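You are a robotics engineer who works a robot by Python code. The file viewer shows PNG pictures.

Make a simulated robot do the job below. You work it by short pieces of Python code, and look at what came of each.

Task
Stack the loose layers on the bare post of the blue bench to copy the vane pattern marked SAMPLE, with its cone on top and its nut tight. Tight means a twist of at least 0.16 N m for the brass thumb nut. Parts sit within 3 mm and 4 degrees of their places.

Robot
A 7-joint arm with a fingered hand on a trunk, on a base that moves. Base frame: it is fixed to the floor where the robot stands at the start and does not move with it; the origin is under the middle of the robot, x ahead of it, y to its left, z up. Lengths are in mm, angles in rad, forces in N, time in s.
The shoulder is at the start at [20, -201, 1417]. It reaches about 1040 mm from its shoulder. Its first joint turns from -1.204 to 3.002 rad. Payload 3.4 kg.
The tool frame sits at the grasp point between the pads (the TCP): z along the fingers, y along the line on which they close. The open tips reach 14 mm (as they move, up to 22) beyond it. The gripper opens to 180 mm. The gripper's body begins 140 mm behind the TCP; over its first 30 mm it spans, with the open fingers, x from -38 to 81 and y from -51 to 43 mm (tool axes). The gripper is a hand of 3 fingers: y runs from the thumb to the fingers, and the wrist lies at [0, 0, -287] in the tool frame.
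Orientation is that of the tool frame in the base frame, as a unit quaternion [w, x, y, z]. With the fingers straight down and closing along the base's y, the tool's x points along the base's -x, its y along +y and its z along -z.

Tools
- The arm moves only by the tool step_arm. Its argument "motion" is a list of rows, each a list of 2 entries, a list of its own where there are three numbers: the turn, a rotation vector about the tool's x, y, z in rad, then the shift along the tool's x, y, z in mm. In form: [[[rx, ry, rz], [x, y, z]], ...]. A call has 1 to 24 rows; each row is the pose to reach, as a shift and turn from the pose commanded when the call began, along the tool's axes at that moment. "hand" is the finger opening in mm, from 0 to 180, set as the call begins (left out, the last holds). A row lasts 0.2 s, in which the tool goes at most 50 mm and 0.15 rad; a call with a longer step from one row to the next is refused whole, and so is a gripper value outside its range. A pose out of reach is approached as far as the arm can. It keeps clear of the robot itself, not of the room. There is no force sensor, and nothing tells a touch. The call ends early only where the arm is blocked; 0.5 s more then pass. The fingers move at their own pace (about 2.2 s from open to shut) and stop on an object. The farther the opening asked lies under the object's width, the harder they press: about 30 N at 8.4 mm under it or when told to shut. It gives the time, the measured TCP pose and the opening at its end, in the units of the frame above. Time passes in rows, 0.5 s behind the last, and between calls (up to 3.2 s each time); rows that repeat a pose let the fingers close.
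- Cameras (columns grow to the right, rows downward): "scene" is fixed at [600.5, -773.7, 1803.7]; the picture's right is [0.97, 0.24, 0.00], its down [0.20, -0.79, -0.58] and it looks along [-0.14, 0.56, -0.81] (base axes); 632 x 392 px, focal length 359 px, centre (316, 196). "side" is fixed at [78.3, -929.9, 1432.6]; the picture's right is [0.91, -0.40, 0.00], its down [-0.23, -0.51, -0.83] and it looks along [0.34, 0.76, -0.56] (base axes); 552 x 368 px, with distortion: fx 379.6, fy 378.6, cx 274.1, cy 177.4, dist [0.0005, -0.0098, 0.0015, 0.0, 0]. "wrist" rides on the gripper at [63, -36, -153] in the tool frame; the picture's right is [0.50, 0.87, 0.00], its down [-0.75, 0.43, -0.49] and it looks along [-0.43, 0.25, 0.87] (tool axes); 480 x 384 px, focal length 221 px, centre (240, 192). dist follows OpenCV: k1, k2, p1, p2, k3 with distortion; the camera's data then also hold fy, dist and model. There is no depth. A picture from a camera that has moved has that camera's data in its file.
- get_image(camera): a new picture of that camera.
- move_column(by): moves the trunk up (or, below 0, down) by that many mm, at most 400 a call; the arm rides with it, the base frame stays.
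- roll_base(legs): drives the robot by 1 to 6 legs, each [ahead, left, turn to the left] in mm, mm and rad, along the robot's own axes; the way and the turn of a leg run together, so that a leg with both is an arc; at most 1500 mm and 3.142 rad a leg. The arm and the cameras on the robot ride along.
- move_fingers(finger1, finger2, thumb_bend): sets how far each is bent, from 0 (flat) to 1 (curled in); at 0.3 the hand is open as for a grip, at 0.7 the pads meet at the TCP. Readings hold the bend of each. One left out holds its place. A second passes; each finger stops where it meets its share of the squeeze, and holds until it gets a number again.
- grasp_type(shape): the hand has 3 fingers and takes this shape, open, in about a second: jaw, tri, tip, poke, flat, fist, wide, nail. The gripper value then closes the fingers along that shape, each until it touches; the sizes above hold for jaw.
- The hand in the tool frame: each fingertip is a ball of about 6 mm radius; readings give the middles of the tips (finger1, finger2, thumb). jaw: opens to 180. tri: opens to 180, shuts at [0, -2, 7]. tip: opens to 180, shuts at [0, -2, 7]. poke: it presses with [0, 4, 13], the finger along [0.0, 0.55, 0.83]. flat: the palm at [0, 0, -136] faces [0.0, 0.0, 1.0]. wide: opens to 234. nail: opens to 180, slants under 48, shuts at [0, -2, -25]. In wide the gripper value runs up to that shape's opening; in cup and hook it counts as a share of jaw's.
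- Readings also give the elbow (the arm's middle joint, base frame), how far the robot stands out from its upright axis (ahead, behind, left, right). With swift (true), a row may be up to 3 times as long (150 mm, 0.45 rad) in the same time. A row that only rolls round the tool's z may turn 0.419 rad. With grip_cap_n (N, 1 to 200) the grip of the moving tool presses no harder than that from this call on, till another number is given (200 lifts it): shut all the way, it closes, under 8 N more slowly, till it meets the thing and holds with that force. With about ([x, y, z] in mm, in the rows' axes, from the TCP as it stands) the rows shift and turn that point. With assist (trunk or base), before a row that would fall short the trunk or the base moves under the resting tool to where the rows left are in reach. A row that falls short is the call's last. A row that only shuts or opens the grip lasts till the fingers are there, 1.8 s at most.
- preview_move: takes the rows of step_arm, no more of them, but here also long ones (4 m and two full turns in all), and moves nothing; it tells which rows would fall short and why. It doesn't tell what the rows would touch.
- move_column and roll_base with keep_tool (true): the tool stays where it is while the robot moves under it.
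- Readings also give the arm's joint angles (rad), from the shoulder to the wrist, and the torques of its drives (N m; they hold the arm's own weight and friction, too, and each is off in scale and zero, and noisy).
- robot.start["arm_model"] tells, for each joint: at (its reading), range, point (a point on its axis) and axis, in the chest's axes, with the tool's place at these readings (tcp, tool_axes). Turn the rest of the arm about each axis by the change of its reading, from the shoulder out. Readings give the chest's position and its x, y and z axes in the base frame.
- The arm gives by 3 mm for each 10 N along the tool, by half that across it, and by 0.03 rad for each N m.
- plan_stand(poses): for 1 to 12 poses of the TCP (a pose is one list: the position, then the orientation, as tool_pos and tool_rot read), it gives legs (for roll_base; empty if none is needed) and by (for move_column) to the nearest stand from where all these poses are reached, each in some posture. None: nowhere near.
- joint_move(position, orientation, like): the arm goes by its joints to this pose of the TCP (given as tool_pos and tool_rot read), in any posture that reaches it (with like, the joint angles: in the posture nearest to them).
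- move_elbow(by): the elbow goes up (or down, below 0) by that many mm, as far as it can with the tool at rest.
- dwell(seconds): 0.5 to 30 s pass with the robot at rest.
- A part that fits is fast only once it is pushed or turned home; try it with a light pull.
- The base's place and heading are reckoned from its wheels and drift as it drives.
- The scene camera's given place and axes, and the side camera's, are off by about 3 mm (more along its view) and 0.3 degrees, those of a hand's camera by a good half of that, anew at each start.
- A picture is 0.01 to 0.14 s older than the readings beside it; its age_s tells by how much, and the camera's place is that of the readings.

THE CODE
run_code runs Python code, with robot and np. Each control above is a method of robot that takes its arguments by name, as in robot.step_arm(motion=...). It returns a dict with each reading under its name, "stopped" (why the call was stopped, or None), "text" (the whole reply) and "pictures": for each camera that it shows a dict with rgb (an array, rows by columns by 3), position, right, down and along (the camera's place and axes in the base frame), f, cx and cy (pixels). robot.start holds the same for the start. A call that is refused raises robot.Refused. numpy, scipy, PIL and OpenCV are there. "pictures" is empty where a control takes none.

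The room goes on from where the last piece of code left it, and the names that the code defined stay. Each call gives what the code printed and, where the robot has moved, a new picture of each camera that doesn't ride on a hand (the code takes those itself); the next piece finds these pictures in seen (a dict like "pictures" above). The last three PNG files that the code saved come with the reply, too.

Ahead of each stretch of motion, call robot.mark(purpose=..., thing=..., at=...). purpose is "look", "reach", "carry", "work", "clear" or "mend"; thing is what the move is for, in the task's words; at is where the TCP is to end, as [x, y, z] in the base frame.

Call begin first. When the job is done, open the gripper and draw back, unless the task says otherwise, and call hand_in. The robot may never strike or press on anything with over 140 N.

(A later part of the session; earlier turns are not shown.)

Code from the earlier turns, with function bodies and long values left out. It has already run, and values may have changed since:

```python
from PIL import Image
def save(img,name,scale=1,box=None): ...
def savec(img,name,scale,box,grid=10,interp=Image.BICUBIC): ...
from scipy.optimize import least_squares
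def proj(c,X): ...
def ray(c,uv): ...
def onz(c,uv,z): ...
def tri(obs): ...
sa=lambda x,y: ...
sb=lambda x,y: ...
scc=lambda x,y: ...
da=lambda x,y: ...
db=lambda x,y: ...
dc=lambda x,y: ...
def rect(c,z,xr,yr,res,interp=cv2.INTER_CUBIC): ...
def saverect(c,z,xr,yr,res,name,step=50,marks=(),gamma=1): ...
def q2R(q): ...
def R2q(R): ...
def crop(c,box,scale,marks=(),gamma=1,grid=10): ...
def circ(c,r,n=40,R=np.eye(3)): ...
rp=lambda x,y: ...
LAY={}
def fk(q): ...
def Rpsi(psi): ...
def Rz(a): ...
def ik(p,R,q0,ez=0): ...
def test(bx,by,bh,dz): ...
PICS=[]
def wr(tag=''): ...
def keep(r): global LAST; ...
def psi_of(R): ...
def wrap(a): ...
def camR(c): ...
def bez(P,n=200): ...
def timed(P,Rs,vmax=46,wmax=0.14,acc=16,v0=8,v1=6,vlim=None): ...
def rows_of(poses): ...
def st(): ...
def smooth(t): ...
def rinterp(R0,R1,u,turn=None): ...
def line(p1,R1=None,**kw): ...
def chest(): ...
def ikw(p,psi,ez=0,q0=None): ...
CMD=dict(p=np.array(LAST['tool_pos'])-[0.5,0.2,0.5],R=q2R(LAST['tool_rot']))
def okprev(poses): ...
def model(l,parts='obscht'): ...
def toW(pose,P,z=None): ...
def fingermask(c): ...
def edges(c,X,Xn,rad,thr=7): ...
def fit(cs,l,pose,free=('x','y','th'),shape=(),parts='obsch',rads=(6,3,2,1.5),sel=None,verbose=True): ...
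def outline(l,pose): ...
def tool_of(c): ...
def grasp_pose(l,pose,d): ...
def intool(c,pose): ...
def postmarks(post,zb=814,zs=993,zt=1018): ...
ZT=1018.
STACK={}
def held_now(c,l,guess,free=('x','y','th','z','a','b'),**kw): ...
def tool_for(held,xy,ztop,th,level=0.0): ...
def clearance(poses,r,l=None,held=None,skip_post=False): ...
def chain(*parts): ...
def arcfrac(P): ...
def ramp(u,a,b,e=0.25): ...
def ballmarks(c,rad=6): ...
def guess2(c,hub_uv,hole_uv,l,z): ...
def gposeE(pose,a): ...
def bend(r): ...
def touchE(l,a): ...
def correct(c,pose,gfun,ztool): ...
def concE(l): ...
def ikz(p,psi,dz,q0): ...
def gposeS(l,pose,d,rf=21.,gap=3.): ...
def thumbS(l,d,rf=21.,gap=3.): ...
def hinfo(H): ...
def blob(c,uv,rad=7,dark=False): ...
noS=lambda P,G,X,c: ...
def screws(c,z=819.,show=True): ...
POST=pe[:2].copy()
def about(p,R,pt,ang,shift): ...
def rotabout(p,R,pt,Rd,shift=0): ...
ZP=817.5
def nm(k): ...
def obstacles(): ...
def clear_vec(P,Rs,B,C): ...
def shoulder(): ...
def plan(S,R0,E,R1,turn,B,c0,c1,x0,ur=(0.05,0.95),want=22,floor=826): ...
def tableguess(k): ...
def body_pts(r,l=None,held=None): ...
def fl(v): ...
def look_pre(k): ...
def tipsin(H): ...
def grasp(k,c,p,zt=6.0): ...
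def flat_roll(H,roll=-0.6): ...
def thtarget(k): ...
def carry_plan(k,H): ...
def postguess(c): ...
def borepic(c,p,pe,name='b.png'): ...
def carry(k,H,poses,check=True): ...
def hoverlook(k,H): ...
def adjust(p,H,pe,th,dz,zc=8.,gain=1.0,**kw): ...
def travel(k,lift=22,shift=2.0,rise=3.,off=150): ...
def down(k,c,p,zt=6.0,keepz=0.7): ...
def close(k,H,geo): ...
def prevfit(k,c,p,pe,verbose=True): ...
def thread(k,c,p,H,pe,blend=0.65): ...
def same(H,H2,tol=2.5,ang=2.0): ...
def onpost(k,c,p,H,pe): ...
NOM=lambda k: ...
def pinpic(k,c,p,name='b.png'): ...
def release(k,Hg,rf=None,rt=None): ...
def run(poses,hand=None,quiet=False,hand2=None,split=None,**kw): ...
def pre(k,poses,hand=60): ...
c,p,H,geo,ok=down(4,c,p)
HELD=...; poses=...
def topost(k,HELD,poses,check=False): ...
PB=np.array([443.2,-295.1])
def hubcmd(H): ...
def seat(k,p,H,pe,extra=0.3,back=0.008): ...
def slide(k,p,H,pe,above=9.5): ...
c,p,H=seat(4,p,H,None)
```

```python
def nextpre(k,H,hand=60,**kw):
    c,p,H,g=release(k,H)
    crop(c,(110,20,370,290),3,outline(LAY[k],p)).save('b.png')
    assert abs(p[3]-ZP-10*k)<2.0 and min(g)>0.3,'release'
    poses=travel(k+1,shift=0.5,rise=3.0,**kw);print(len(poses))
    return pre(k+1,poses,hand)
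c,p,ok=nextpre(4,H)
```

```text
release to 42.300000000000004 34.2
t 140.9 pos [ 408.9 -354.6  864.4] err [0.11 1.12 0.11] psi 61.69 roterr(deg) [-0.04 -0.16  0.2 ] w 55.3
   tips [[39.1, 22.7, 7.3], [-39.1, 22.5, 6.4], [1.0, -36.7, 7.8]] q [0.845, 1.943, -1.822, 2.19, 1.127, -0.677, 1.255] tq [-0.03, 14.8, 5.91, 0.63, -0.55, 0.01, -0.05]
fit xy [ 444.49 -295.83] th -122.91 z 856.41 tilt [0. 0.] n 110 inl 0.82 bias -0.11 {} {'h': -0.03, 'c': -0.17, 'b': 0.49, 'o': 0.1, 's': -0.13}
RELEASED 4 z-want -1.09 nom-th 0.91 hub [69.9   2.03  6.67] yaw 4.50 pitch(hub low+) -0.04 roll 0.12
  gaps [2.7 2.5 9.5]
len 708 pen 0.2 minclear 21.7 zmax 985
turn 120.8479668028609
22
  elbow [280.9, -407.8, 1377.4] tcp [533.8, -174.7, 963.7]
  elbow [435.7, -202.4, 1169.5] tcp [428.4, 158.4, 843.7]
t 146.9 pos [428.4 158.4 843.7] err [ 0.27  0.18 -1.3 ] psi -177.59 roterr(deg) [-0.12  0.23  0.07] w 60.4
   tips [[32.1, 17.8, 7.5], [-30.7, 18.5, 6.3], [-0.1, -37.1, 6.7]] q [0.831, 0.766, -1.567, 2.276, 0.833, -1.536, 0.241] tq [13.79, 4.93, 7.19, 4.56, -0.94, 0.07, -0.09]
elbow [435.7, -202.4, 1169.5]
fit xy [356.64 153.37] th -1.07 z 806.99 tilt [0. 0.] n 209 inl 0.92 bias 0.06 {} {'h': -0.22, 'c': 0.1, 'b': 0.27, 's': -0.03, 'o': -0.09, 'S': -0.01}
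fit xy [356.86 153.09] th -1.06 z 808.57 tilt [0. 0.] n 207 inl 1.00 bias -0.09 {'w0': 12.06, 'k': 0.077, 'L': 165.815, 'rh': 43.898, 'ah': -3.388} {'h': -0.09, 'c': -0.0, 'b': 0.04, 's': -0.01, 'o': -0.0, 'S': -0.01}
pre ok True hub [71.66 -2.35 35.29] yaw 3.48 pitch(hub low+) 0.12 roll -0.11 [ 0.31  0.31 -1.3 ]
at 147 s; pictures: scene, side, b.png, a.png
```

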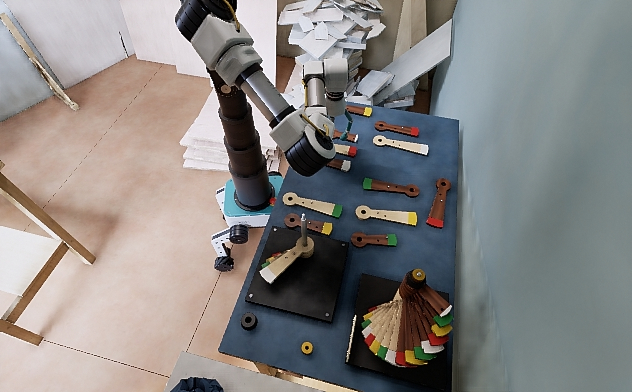

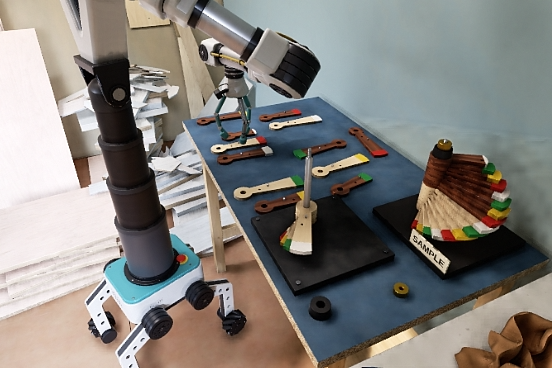

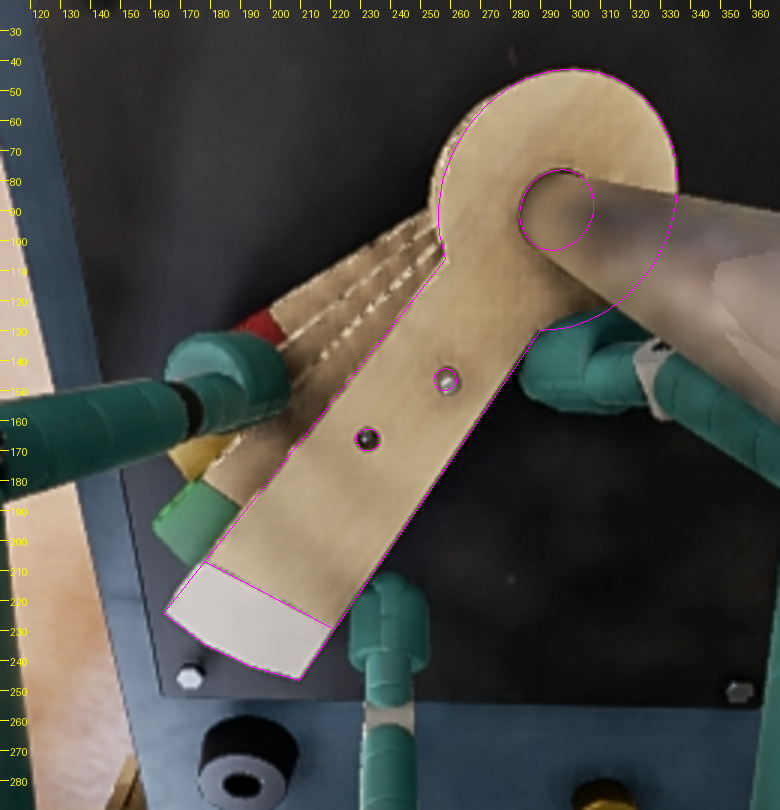

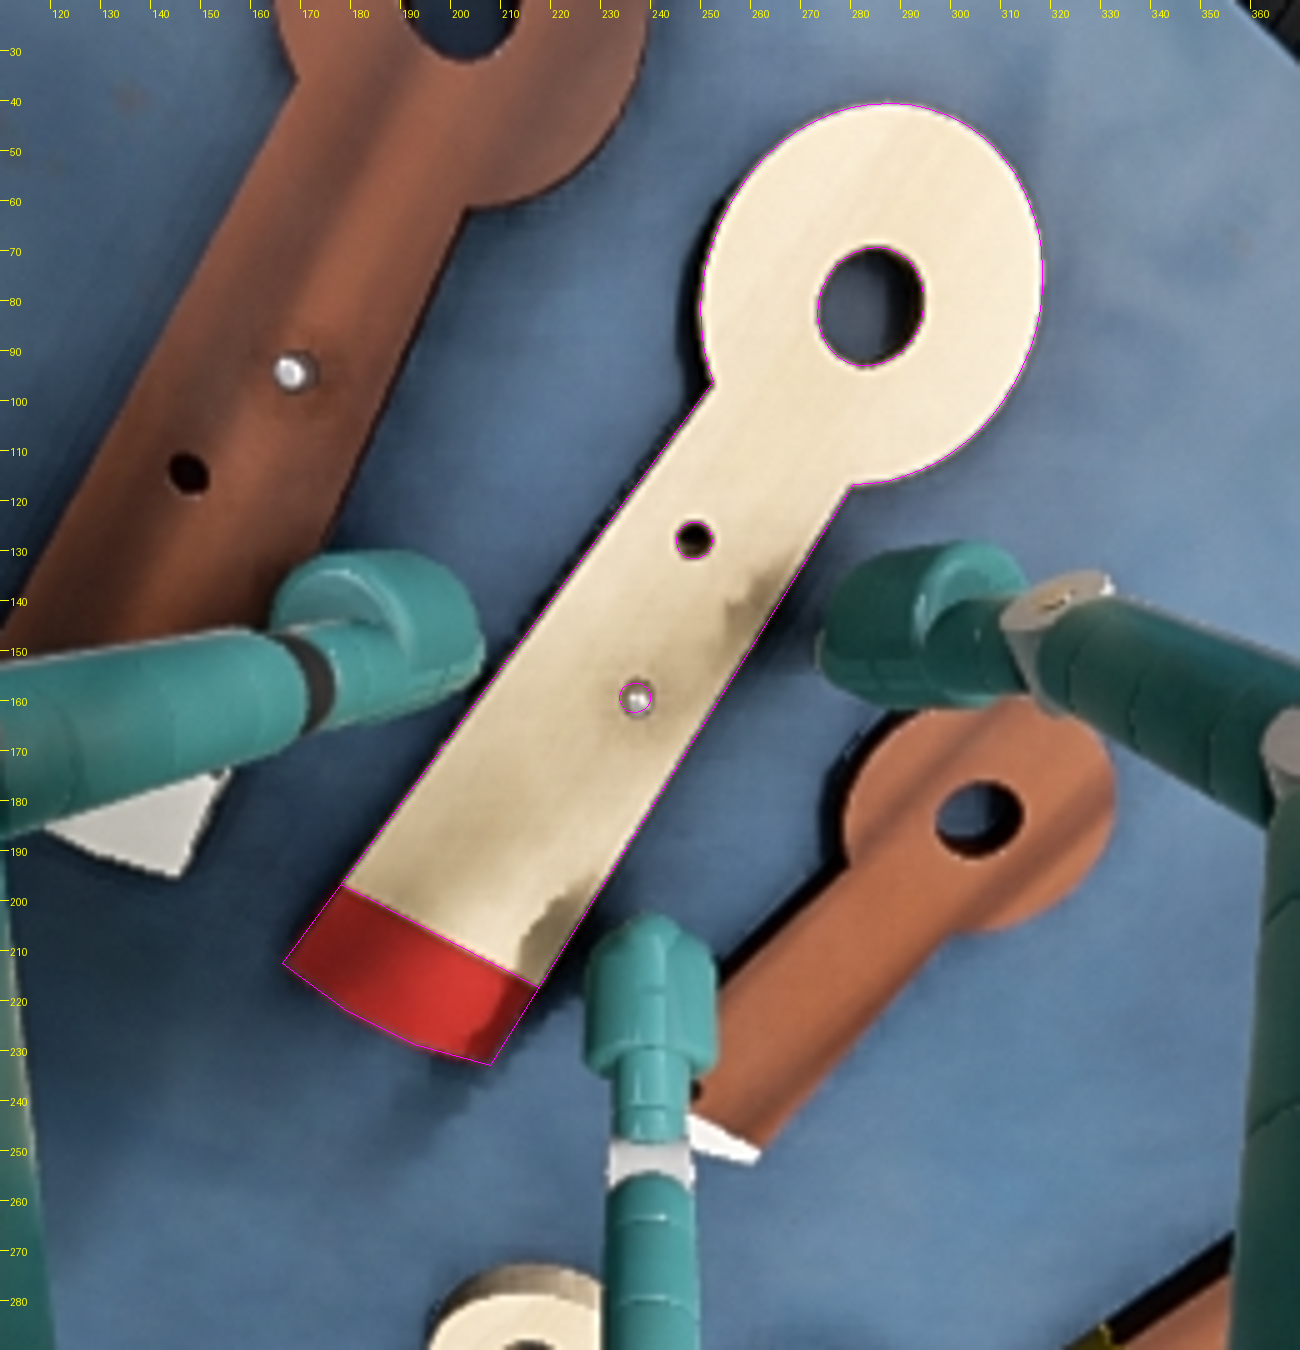

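```python
def pick(k,c,p,**kw):
    c,p,H,geo,ok=down(k,c,p,**kw)
    assert ok,'low'
    print('elbow',LAST['elbow'])
    HELD=close(k,H,geo)
    poses=carry_plan(k,HELD);print(len(poses),okprev(poses))
    return HELD,poses
HELD,poses=pick(5,c,p)
```

```text
free 8.139331734848994
fit xy [356.78 152.58] th -1.01 z 808.67 tilt [0. 0.] n 201 inl 1.00 bias -0.11 {} {'h': -0.08, 'c': -0.06, 'b': 0.08, 's': -0.03, 'o': 0.03, 'S': -0.02}
low hub [72.11 -4.05  5.62] yaw 4.29 pitch(hub low+) 0.12 roll 0.11 [[38.3, 24.8, -1.9], [100.8, 30.2, -0.8], [74.5, -27.6, -1.3]] err [ 0.31  0.31 -1.3 ] -> [ 1.22  0.49 -1.33]
elbow [430.5, -200.3, 1155.6]
t 149.0 pos [428.2 159.2 814.7] err [ 0.86 -1.05 -0.78] psi -176.91 roterr(deg) [-0.57 -0.13 -0.19] w 40.9
   tips [[31.8, 19.3, 7.0], [-31.6, 19.1, 8.6], [-0.2, -27.6, 8.9]] q [0.799, 0.738, -1.595, 2.206, 0.785, -1.501, 0.213] tq [13.07, 2.51, 6.01, 4.08, -0.6, 0.8, -0.04]
fit xy [355.02 157.41] th -0.94 z 809.07 tilt [ 0.5  -0.11] n 180 inl 1.00 bias -0.17 {} {'h': -0.06, 'c': -0.01, 'b': 0.05, 's': 0.01, 'o': 0.03, 'S': -0.02}
grip hub [72.34  1.26  6.19] yaw 4.17 pitch(hub low+) -0.01 roll -1.17 [[39.1, 20.9, -1.2], [102.4, 25.3, -2.9], [74.4, -23.6, -2.2]]
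len 640 pen 0.2 minclear 19.6 zmax 1064
21 True
at 149 s; pictures: scene, side, a.png
```

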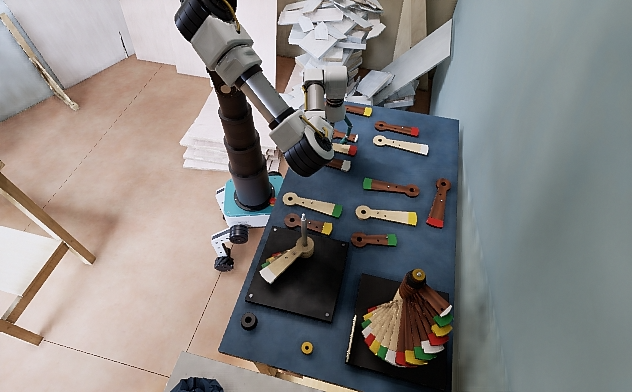

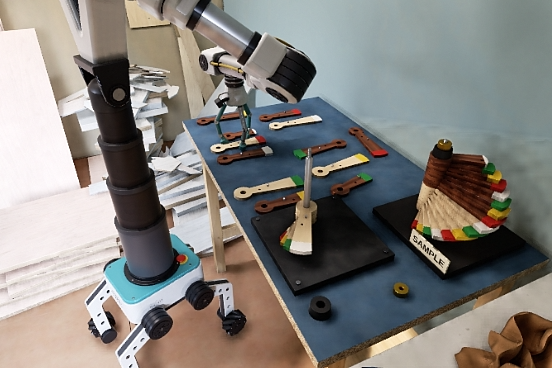

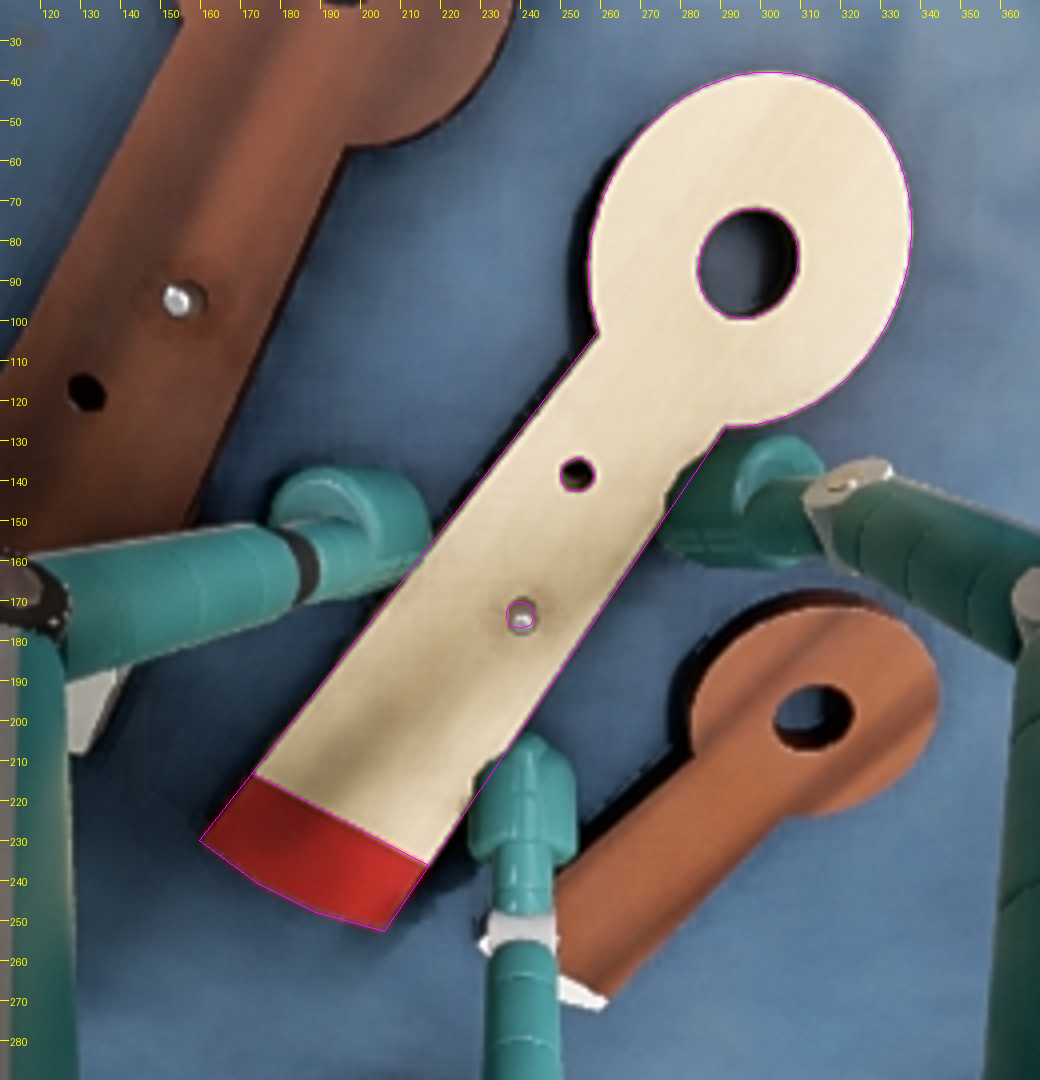

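```python
PT=np.array([444.3,-295.3])
def carry_plan(k,H,off=150):
    hp,hR=tool_for(H,PT+[0.5,0],ZT+21,thtarget(k));S0_=CMD['p'].copy();R0=CMD['R'];S=S0_+[0,0,16]
    turn=-((psi_of(R0)-psi_of(hR)+np.radians(off))%(2*np.pi)-np.radians(off));print('turn',np.degrees(turn))
    P,Rs=plan(S,R0,hp,hR,turn,body_pts(38,LAY[k],H),np.array([0,0,70.]),np.array([0,0,35.]),[[[max(S[0],580),S[1]-30,950],[540,-300,1120]],[[600,0,1000],[480,-380,1100]]],ur=(0.04,0.96),want=20,floor=815)
    P0=np.linspace(S0_,S,33);PP=chain(P0,P);RR=np.r_[[R0]*32,Rs]
    vl=np.full(len(PP),46.);vl[:5]=2.0
    return timed(PP,RR,v0=2,v1=6,acc=12,vlim=vl)
def carry(k,H,poses,check=True):
    robot.mark(purpose='carry',thing=nm(k),at=fl([*poses[-1][0][:2],ZP+10*k+6.5]))
    if check:
        run(poses[:3],quiet=True)
        c=wr('lift%d'%k);p,H2,_=held_now(c,LAY[k],H);print('lift',hinfo(H2),tipsin(H2))
        assert np.linalg.norm(H2[0]-H[0])<3.5 and H2[0][2]+H2[1][2,0]*H2[0][0]<8.3
        poses=poses[3:];H=H2
    run(poses);print('elbow',LAST['elbow'])
    return hoverlook(k,H)
poses=carry_plan(5,HELD);print([np.round(q[2],1) for q,Q in poses[:5]])
c,p,H,pe=topost(5,HELD,poses,check=True)
```

```text
turn -114.84714523274428
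len 639 pen 0.1 minclear 19.7 zmax 1066
[np.float64(817.4), np.float64(824.7), np.float64(842.8), np.float64(863.2), np.float64(883.0)]
fit xy [356.31 157.47] th -1.04 z 833.15 tilt [2.75 0.27] n 181 inl 0.92 bias -0.15 {} {'h': -0.03, 'c': 0.05, 'b': 0.01, 's': -0.02, 'o': -0.01, 'S': 0.02}
lift hub [72.24  3.17  6.93] yaw 4.26 pitch(hub low+) -0.25 roll -3.08 [[39.0, 19.3, -0.7], [102.4, 24.8, -2.0], [74.0, -21.5, -1.5]]
t 155.2 pos [ 417.2 -361.7 1044.1] err [ 0.16  0.41 -1.09] psi 68.3 roterr(deg) [-0.25 -0.03 -0.13] w 39.5
   tips [[31.9, 19.5, 6.8], [-31.7, 20.4, 8.0], [0.1, -23.7, 9.9]] q [1.025, 2.239, -1.428, 2.353, 1.593, -1.131, 0.843] tq [-3.15, 10.25, 8.39, -1.42, -0.8, -0.01, -0.04]
elbow [85.5, -407.0, 1484.4]
fit xy [ 447.75 -296.13] th -116.06 z 1036.35 tilt [3.3  0.41] n 131 inl 0.94 bias -0.28 {} {'h': 0.01, 'c': 0.05, 'b': 0.07, 'o': 0.02, 's': -0.12}
hover hub [72.02  3.13  6.66] yaw 4.17 pitch(hub low+) -0.62 roll -3.23 [ 0.96  0.34 -1.91]
screws {'s1': array([ 335.  , -251.24]), 's2': array([ 556.48, -253.66])}
post by screws [array([ 445.5 , -296.04]), array([ 446.48, -297.46])]
hub->post [-1.75 -0.62]
fit xy [ 445.99 -296.75] th -123.64 z 857.50 tilt [0. 0.] n 54 inl 0.81 bias 0.05 {} {'h': -0.07, 'S': 0.02}
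prev heading now -123.64, at release -122.91
e [-0.58  1.54]
adjust [-2.26  0.38] 0.32 -27.3
fit xy [ 444.55 -294.41] th -115.39 z 1009.96 tilt [3.68 0.5 ] n 133 inl 0.92 bias -0.31 {} {'h': -0.08, 'c': 0.02, 'b': 0.09, 'o': 0.01, 's': -0.1}
screws {'s1': array([ 334.52, -250.4 ]), 's2': array([ 556.3 , -251.86])}
post by screws [array([ 445.02, -295.2 ]), array([ 446.3 , -295.66])]
flush hub [72.    3.07  6.56] yaw 4.10 pitch(hub low+) -0.67 roll -3.59 e [-0.78  1.4 ] hub->post [ 1.11 -1.02]
adjust [ 0.89 -0.81] -0.35 -28.0
fit xy [ 439.34 -295.43] th -112.37 z 1003.35 tilt [13.14 10.89] n 65 inl 0.66 bias 0.01 {} {'o': -0.1, 'c': -0.01, 'b': -0.02, 's': 0.05}
screws {'s1': array([ 334.25, -249.48]), 's2': array([ 555.95, -250.5 ])}
post by screws [array([ 444.75, -294.28]), array([ 445.95, -294.3 ])]
on hub [ 69.59  -2.35 -13.7 ] yaw -0.59 pitch(hub low+) -10.95 roll -12.82 e [-0.76  0.27] hub->post [6.01 1.14]
Traceback (most recent call last):
  File "code78", line 19, in <module>
    c,p,H,pe=topost(5,HELD,poses,check=True)
             ~~~~~~^^^^^^^^^^^^^^^^^^^^^^^^^
  File "code74", line 10, in topost
    assert same(H2,H3),'on'
           ~~~~^^^^^^^
AssertionError: on
at 158 s; pictures: scene, side, a.png, c.png, b.png
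```

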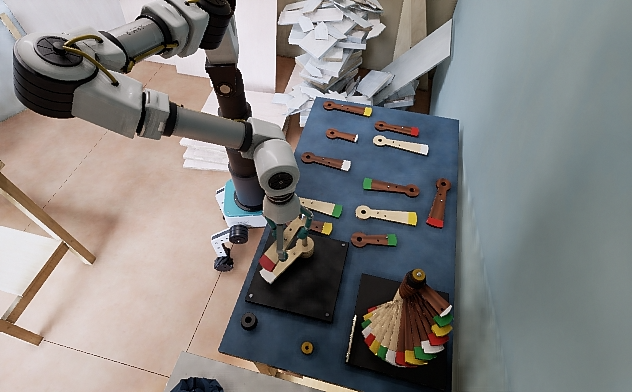

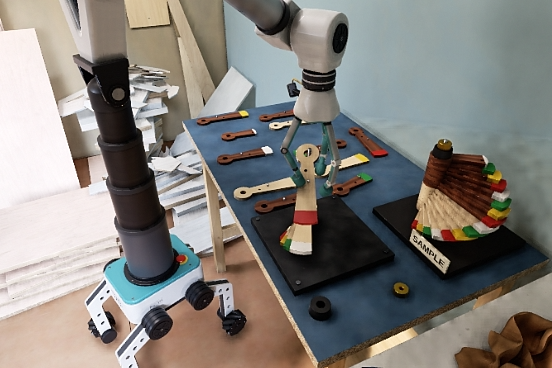

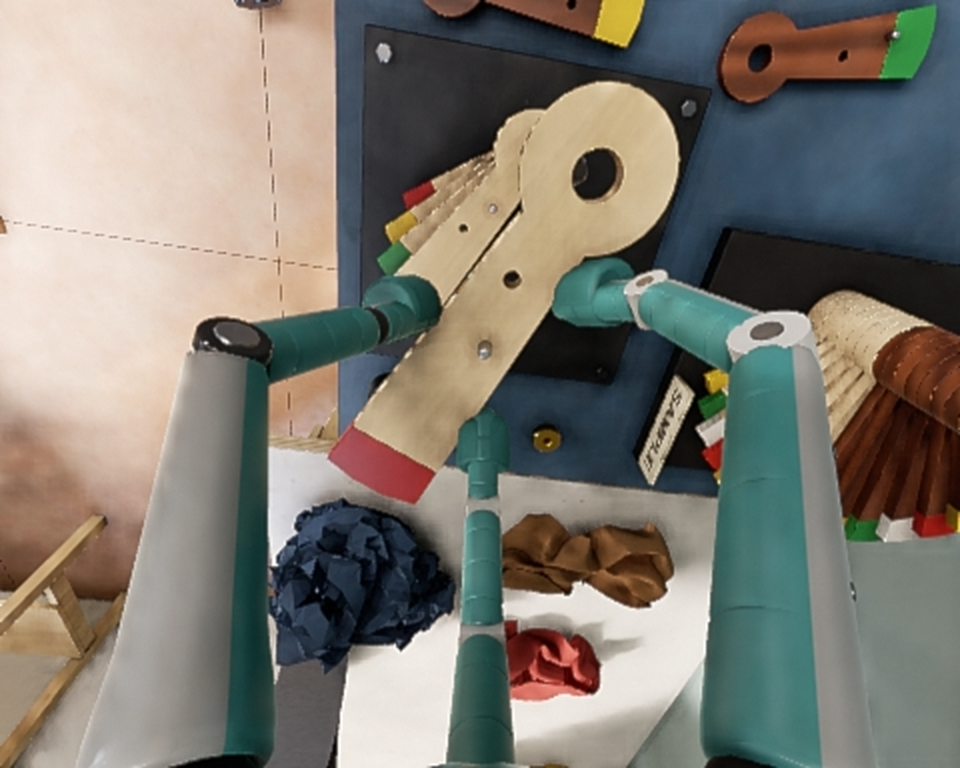

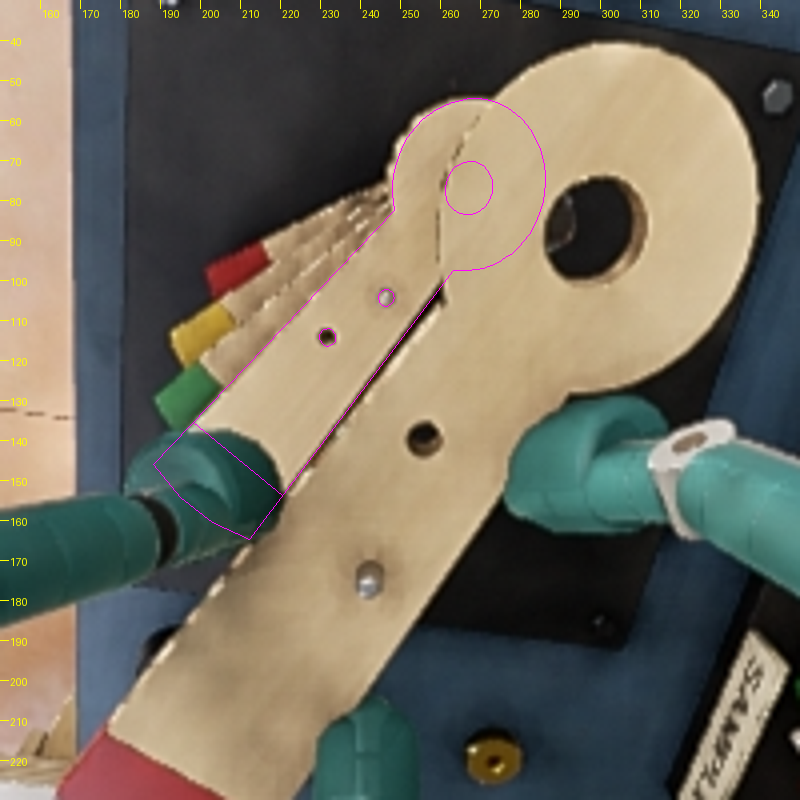

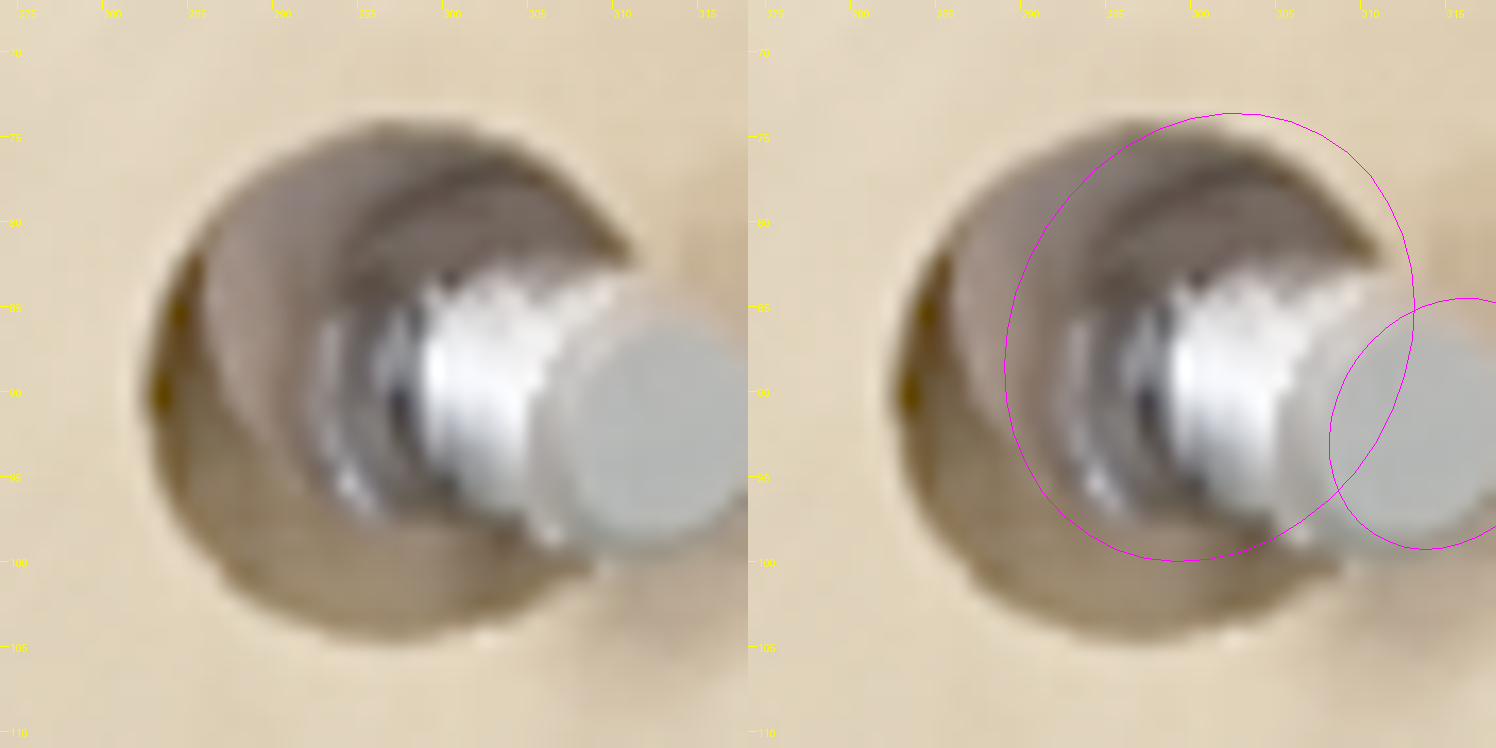

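```python
st()
c=wr('jam5');Hj=intool(c,np.array([439.34,-295.43,np.radians(-112.37),1003.35,np.radians(13.14),np.radians(10.89)]))
best=[]
for a0,b0,z0 in [(13,11,1003),(5,15,1005),(15,15,1005),(8,20,1008),(0,12,1002),(20,15,1005)]:
    for rep in range(2):
        pj,_=fit(c,LAY[5],[442,-296,np.radians(-114),z0,np.radians(a0),np.radians(b0)] if rep==0 else pj,('x','y','th','z','a','b'),rads=(9,6,3,2,1.5),verbose=rep==1)
    best.append(pj)
crop(c,(130,10,390,290),4.5,outline(LAY[5],best[0])).save('a.png')
s=robot.get_image(camera='side')['pictures']['side'];crop(s,(260,110,360,250),8,outline(LAY[5],best[0])[:2]).save('b.png')
s2=robot.get_image(camera='scene')['pictures']['scene'];crop(s2,(235,185,345,295),8,outline(LAY[5],best[0])[:2]).save('c.png')
```

```text
t 158.0 pos [ 415.6 -362.3  988.4] err [-0.03  0.23 -1.48] psi 68.24 roterr(deg) [-0.16  0.03 -0.17] w 33.9
   tips [[31.2, 18.2, 6.6], [-30.6, 17.3, 8.3], [0.0, -18.2, 9.3]] q [1.018, 2.166, -1.592, 2.321, 1.452, -1.011, 0.895] tq [-2.86, 10.34, 7.65, 0.02, -0.74, 0.15, 0.04]
fit xy [ 437.44 -294.75] th -111.35 z 1012.52 tilt [ 2.82 15.21] n 84 inl 0.58 bias 0.20 {} {'h': -1.16, 'c': 0.04, 'b': -0.09, 'o': 0.07, 'S': 0.05}
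fit xy [ 437.49 -295.01] th -108.69 z 1011.05 tilt [ 6.15 20.53] n 78 inl 0.67 bias 0.38 {} {'c': 0.03, 'b': -0.02, 's': 0.6, 'o': -0.05, 'S': 0.03}
fit xy [ 437.89 -294.49] th -104.42 z 1012.09 tilt [ 4.37 10.03] n 97 inl 0.61 bias -0.30 {} {'o': -0.0, 'h': -0.17, 'b': -0.04, 'S': 0.11}
fit xy [ 437.5  -295.05] th -109.78 z 1011.17 tilt [ 5.56 20.58] n 83 inl 0.67 bias 0.32 {} {'c': 0.0, 'b': 0.02, 's': -0.55, 'o': -0.02, 'S': 0.04}
fit xy [ 437.51 -295.05] th -109.77 z 1011.16 tilt [ 5.59 20.58] n 83 inl 0.67 bias 0.32 {} {'c': 0.0, 'b': 0.02, 's': -0.53, 'o': -0.02, 'S': 0.03}
fit xy [ 437.56 -294.68] th -103.79 z 1012.62 tilt [ 3.88 11.04] n 99 inl 0.56 bias 0.03 {} {'o': 0.01, 'h': -0.06, 'b': -0.07, 'S': -0.08}
at 158 s; pictures: a.png, b.png, c.png
```

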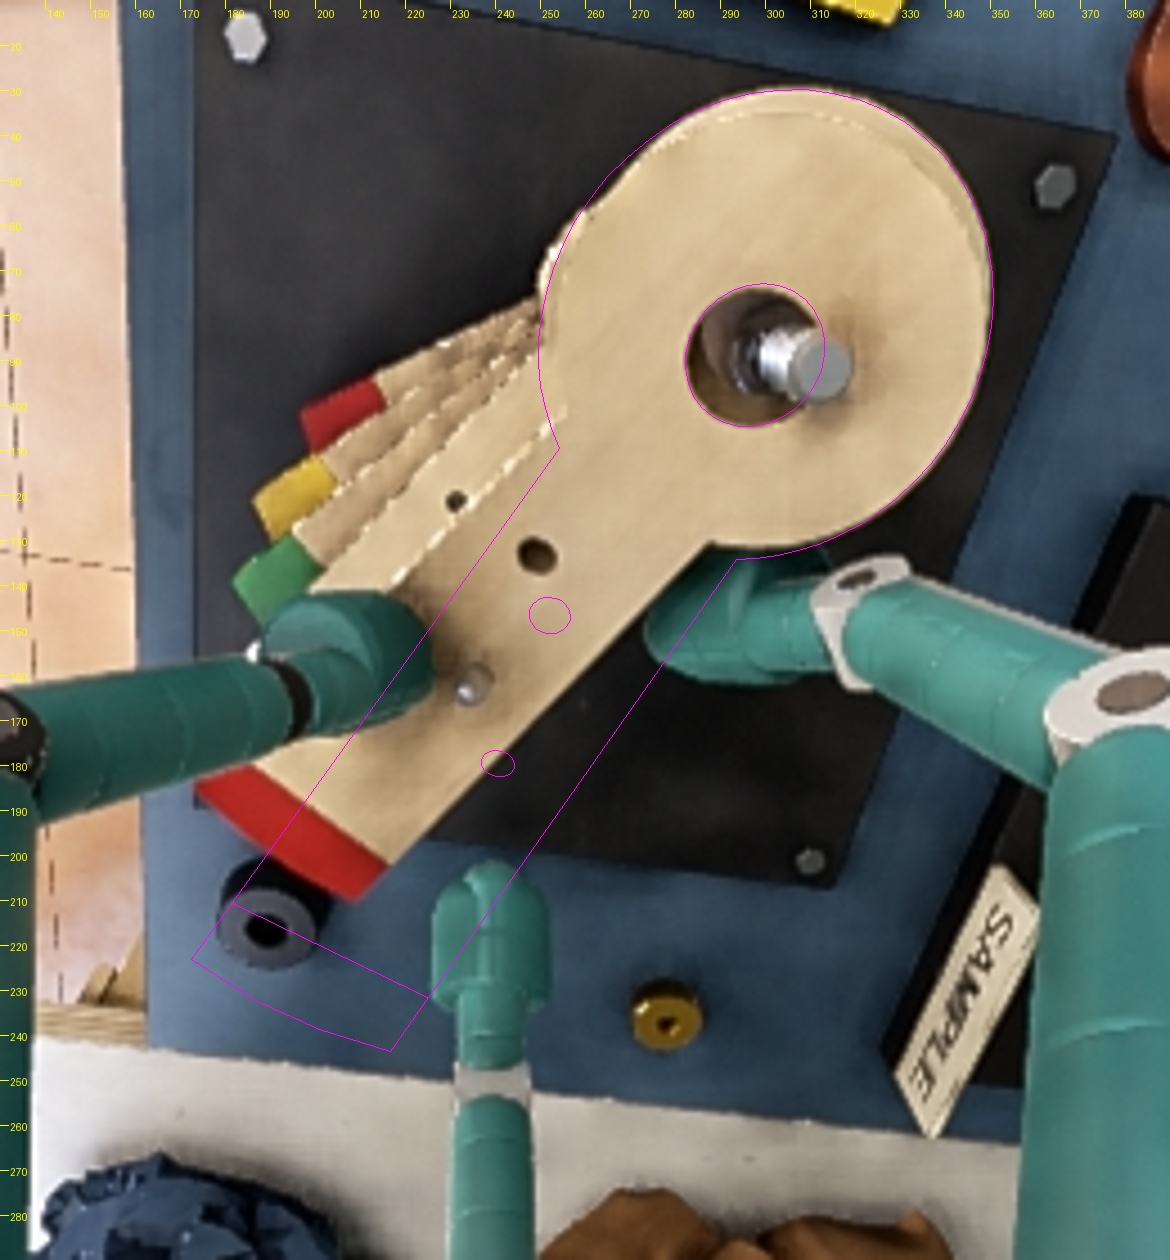

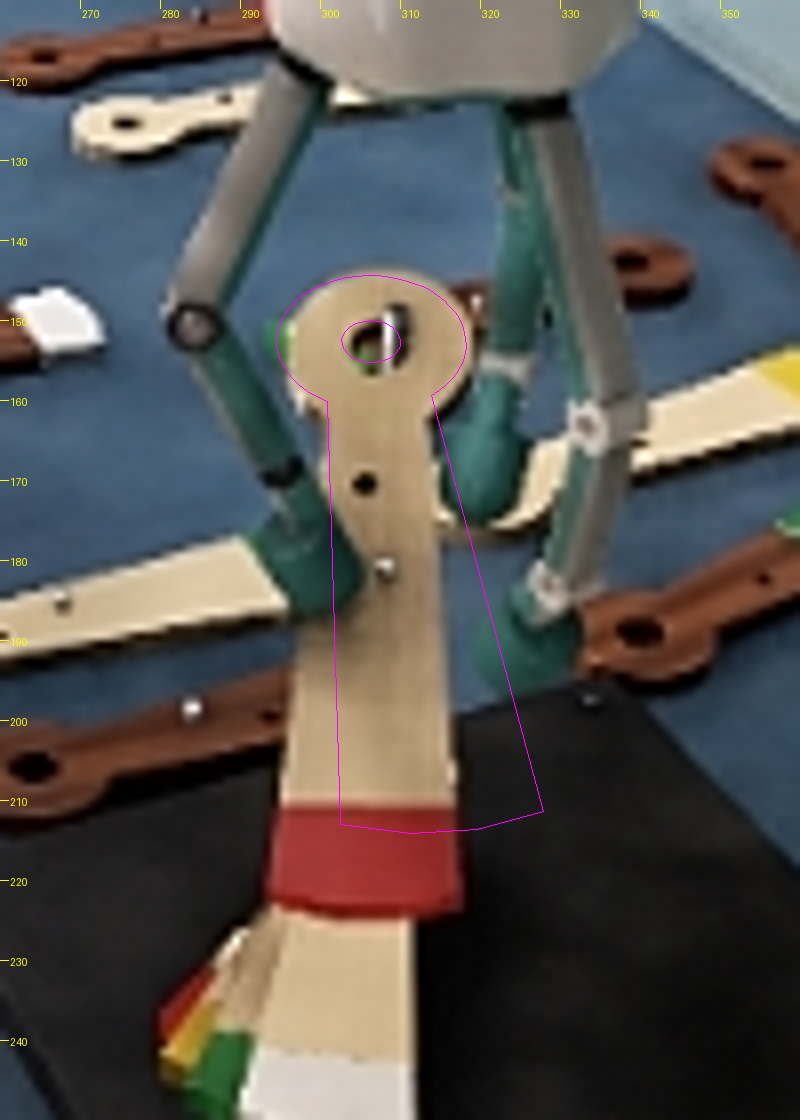

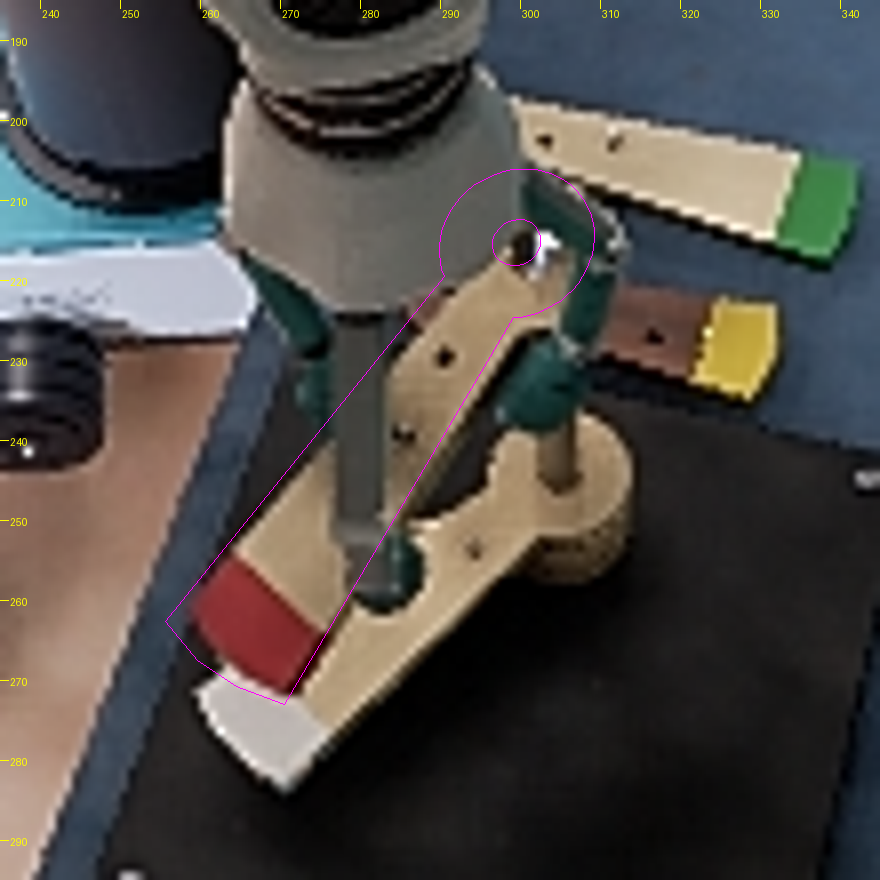

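```python
l=LAY[5];hw=lambda x:l['w0']+l['k']*x;hole=l['rh']*np.array([np.cos(l['ah']),np.sin(l['ah'])]);xb=l['L']-28
obs=[(c,[0,0],(297.8,89.3),1),(c,hole,(249.3,133.6),1),(c,[xb,hw(xb)],(216.2,201.6),1),(c,[22.1,13.8],(287.3,130.7),1),
     (s,[0,0],(306.2,153.3),.4),(s,hole,(305.5,170.4),.4),(s,[xb,-hw(xb)],(295.1,210.8),.4),(s,[xb,hw(xb)],(316.9,210.8),.4)]
f=lambda v:np.concatenate([w*(proj(cc,toW(v,np.array([P],float)))[0]-u) for cc,P,u,w in obs])
r=least_squares(f,[440,-296,np.radians(-116),1008,0,0.45],x_scale=[1,1,.01,1,.01,.01]);print(r.x[:2],np.degrees(r.x[[2,4,5]]),r.x[3],r.fun.round(1))
pj,_=fit(c,l,r.x,('x','y','th','z','a','b'),rads=(2,1.5),sel=lambda P,G,X,c:(G!='S')&~((G=='o')&(P[:,0]<5)))
crop(c,(130,10,390,290),4.5,outline(l,pj)).save('a.png')
crop(s,(260,110,360,250),8,outline(l,pj)[:4]).save('b.png')
Hj=intool(c,pj);print(hinfo(Hj),tipsin(Hj))
```

```text
[ 437.97 -294.85] [-120.52    6.68   28.16] 1010.7805120149063 [-0.1  0.3 -0.3 -0.5  0.3  0.3  0.2 -0.1  0.2  0.  -0.3  0.1 -0.7 -0.1 -0.5 -0. ]
fit xy [ 438.33 -295.26] th -119.79 z 1009.09 tilt [ 5.51 27.38] n 107 inl 0.96 bias -0.35 {} {'h': -0.11, 'c': -0.05, 'b': 0.08, 'o': 0.11, 's': -0.03}
hub [ 69.34  -3.33 -19.44] yaw 6.69 pitch(hub low+) -26.48 roll -5.14 [[43.4, 25.0, -9.3], [98.7, 34.0, 16.8], [75.9, -5.9, 7.8]]
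at 158 s; pictures: a.png, b.png
```

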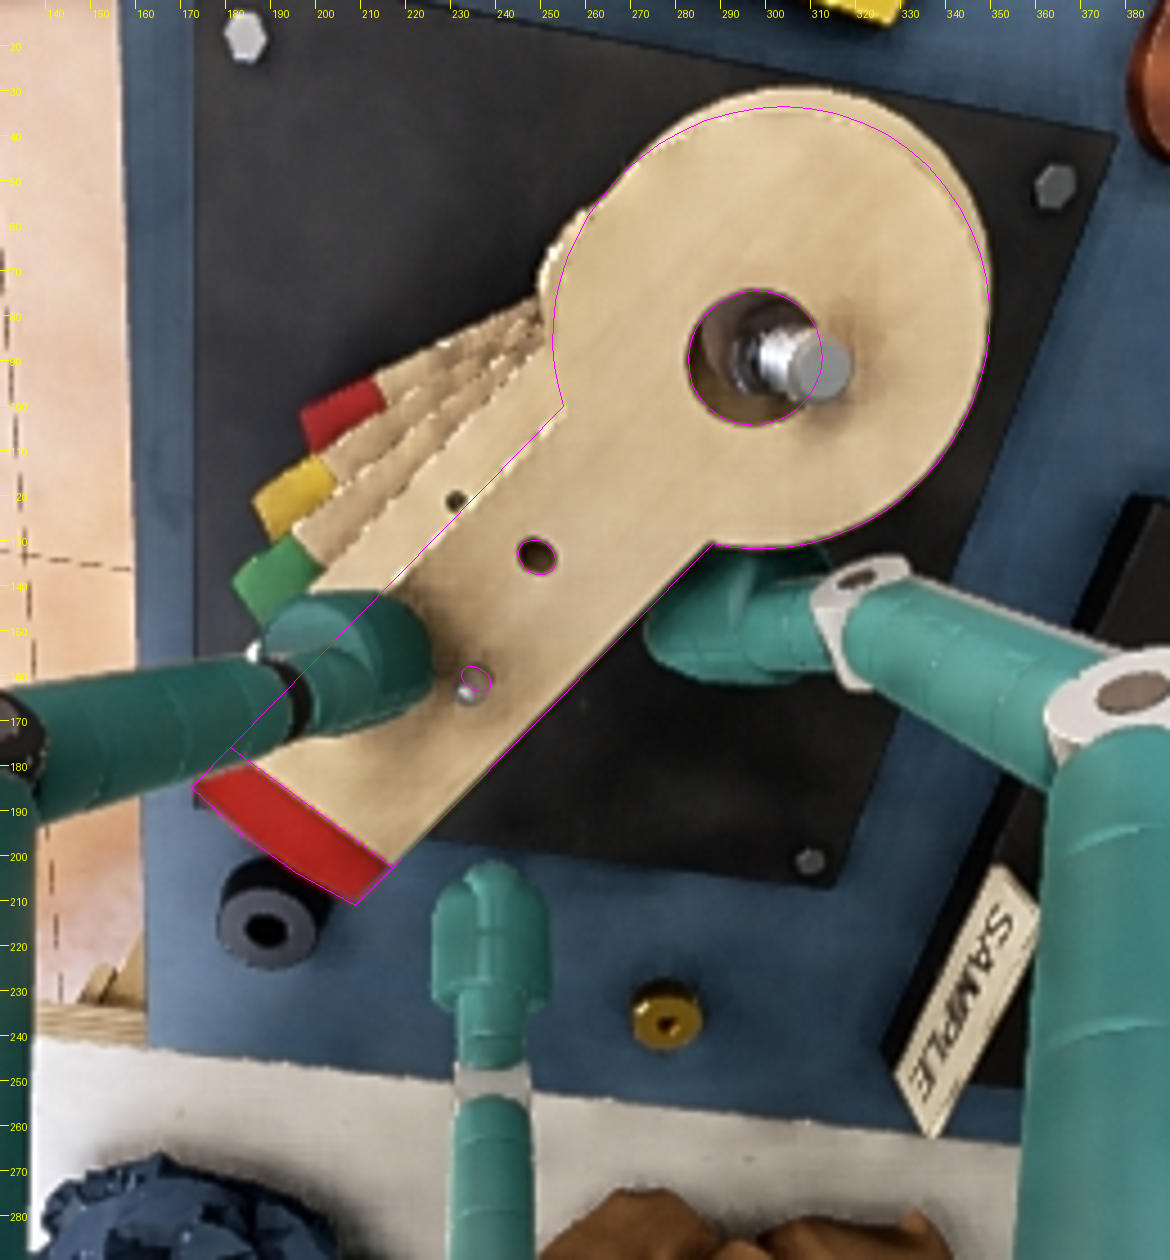

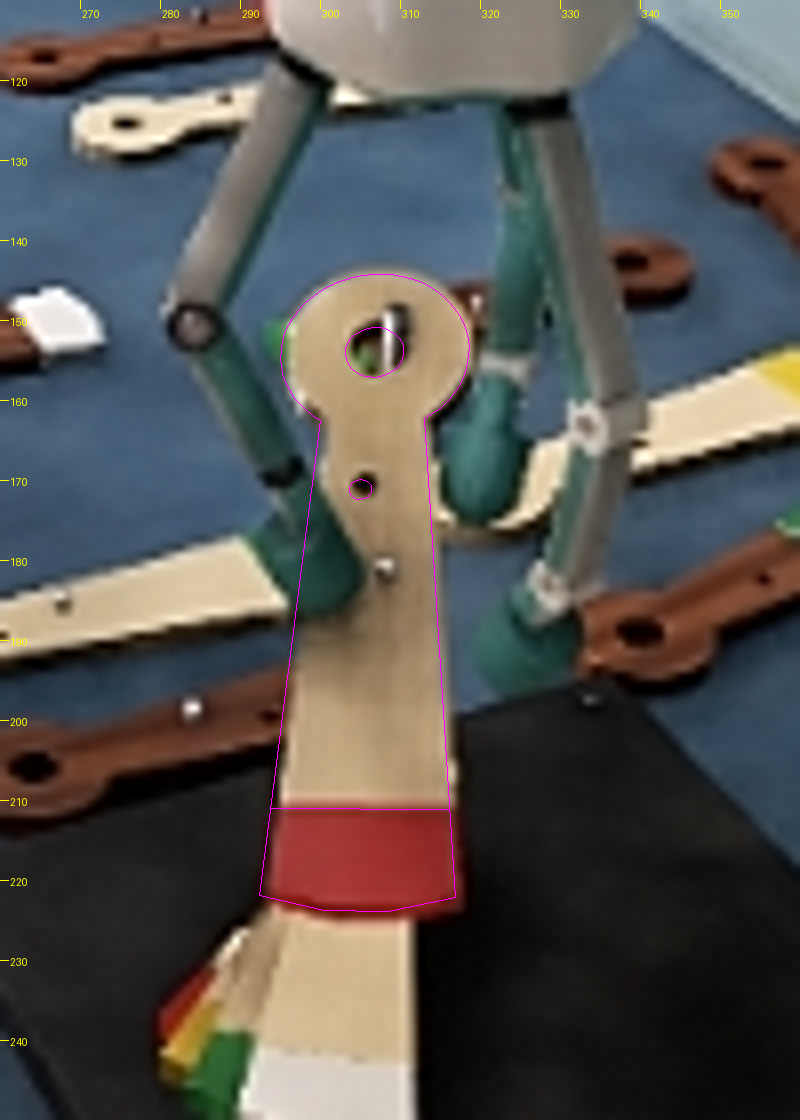

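```python
PJ=pj.copy()
def bytag(t): return [x for x in PICS if x.get('tag')==t][-1]
tags=['flush2','flush3','flush4','flush5','on2','on3','on4','jam5']
ims=[]
for t in tags:
    cc=bytag(t);u=proj(cc,[*POST,1016]).astype(int);box=(u[0]-17,u[1]-17,u[0]+17,u[1]+17)
    ims.append(crop(cc,box,11,[],gamma=0.8,grid=5));print(t,box,cc['position'],np.degrees(psi_of(tool_of(cc)[1])).round(1))
W=ims[0].width;im=Image.new('RGB',(W*4,W*2))
for i,x in enumerate(ims): im.paste(x,((i%4)*W,(i//4)*W))
im.save('a.png')
```

```text
flush2 (np.int64(269), np.int64(81), np.int64(303), np.int64(115)) [ 420.6 -270.8 1169.9] 45.7
flush3 (np.int64(275), np.int64(84), np.int64(309), np.int64(118)) [ 412.6 -272.4 1167.5] 54.4
flush4 (np.int64(283), np.int64(72), np.int64(317), np.int64(106)) [ 405.7 -284.  1167.8] 61.6
flush5 (np.int64(283), np.int64(73), np.int64(317), np.int64(107)) [ 404.5 -287.9 1169.9] 68.7
on2 (np.int64(284), np.int64(82), np.int64(318), np.int64(116)) [ 417.3 -272.7 1141.5] 45.6
on3 (np.int64(287), np.int64(85), np.int64(321), np.int64(119)) [ 412.2 -275.5 1140.4] 54.5
on4 (np.int64(294), np.int64(78), np.int64(328), np.int64(112)) [ 406.  -283.1 1142.1] 61.2
jam5 (np.int64(294), np.int64(76), np.int64(328), np.int64(110)) [ 405.2 -288.3 1143. ] 68.3
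at 158 s; pictures: a.png
```

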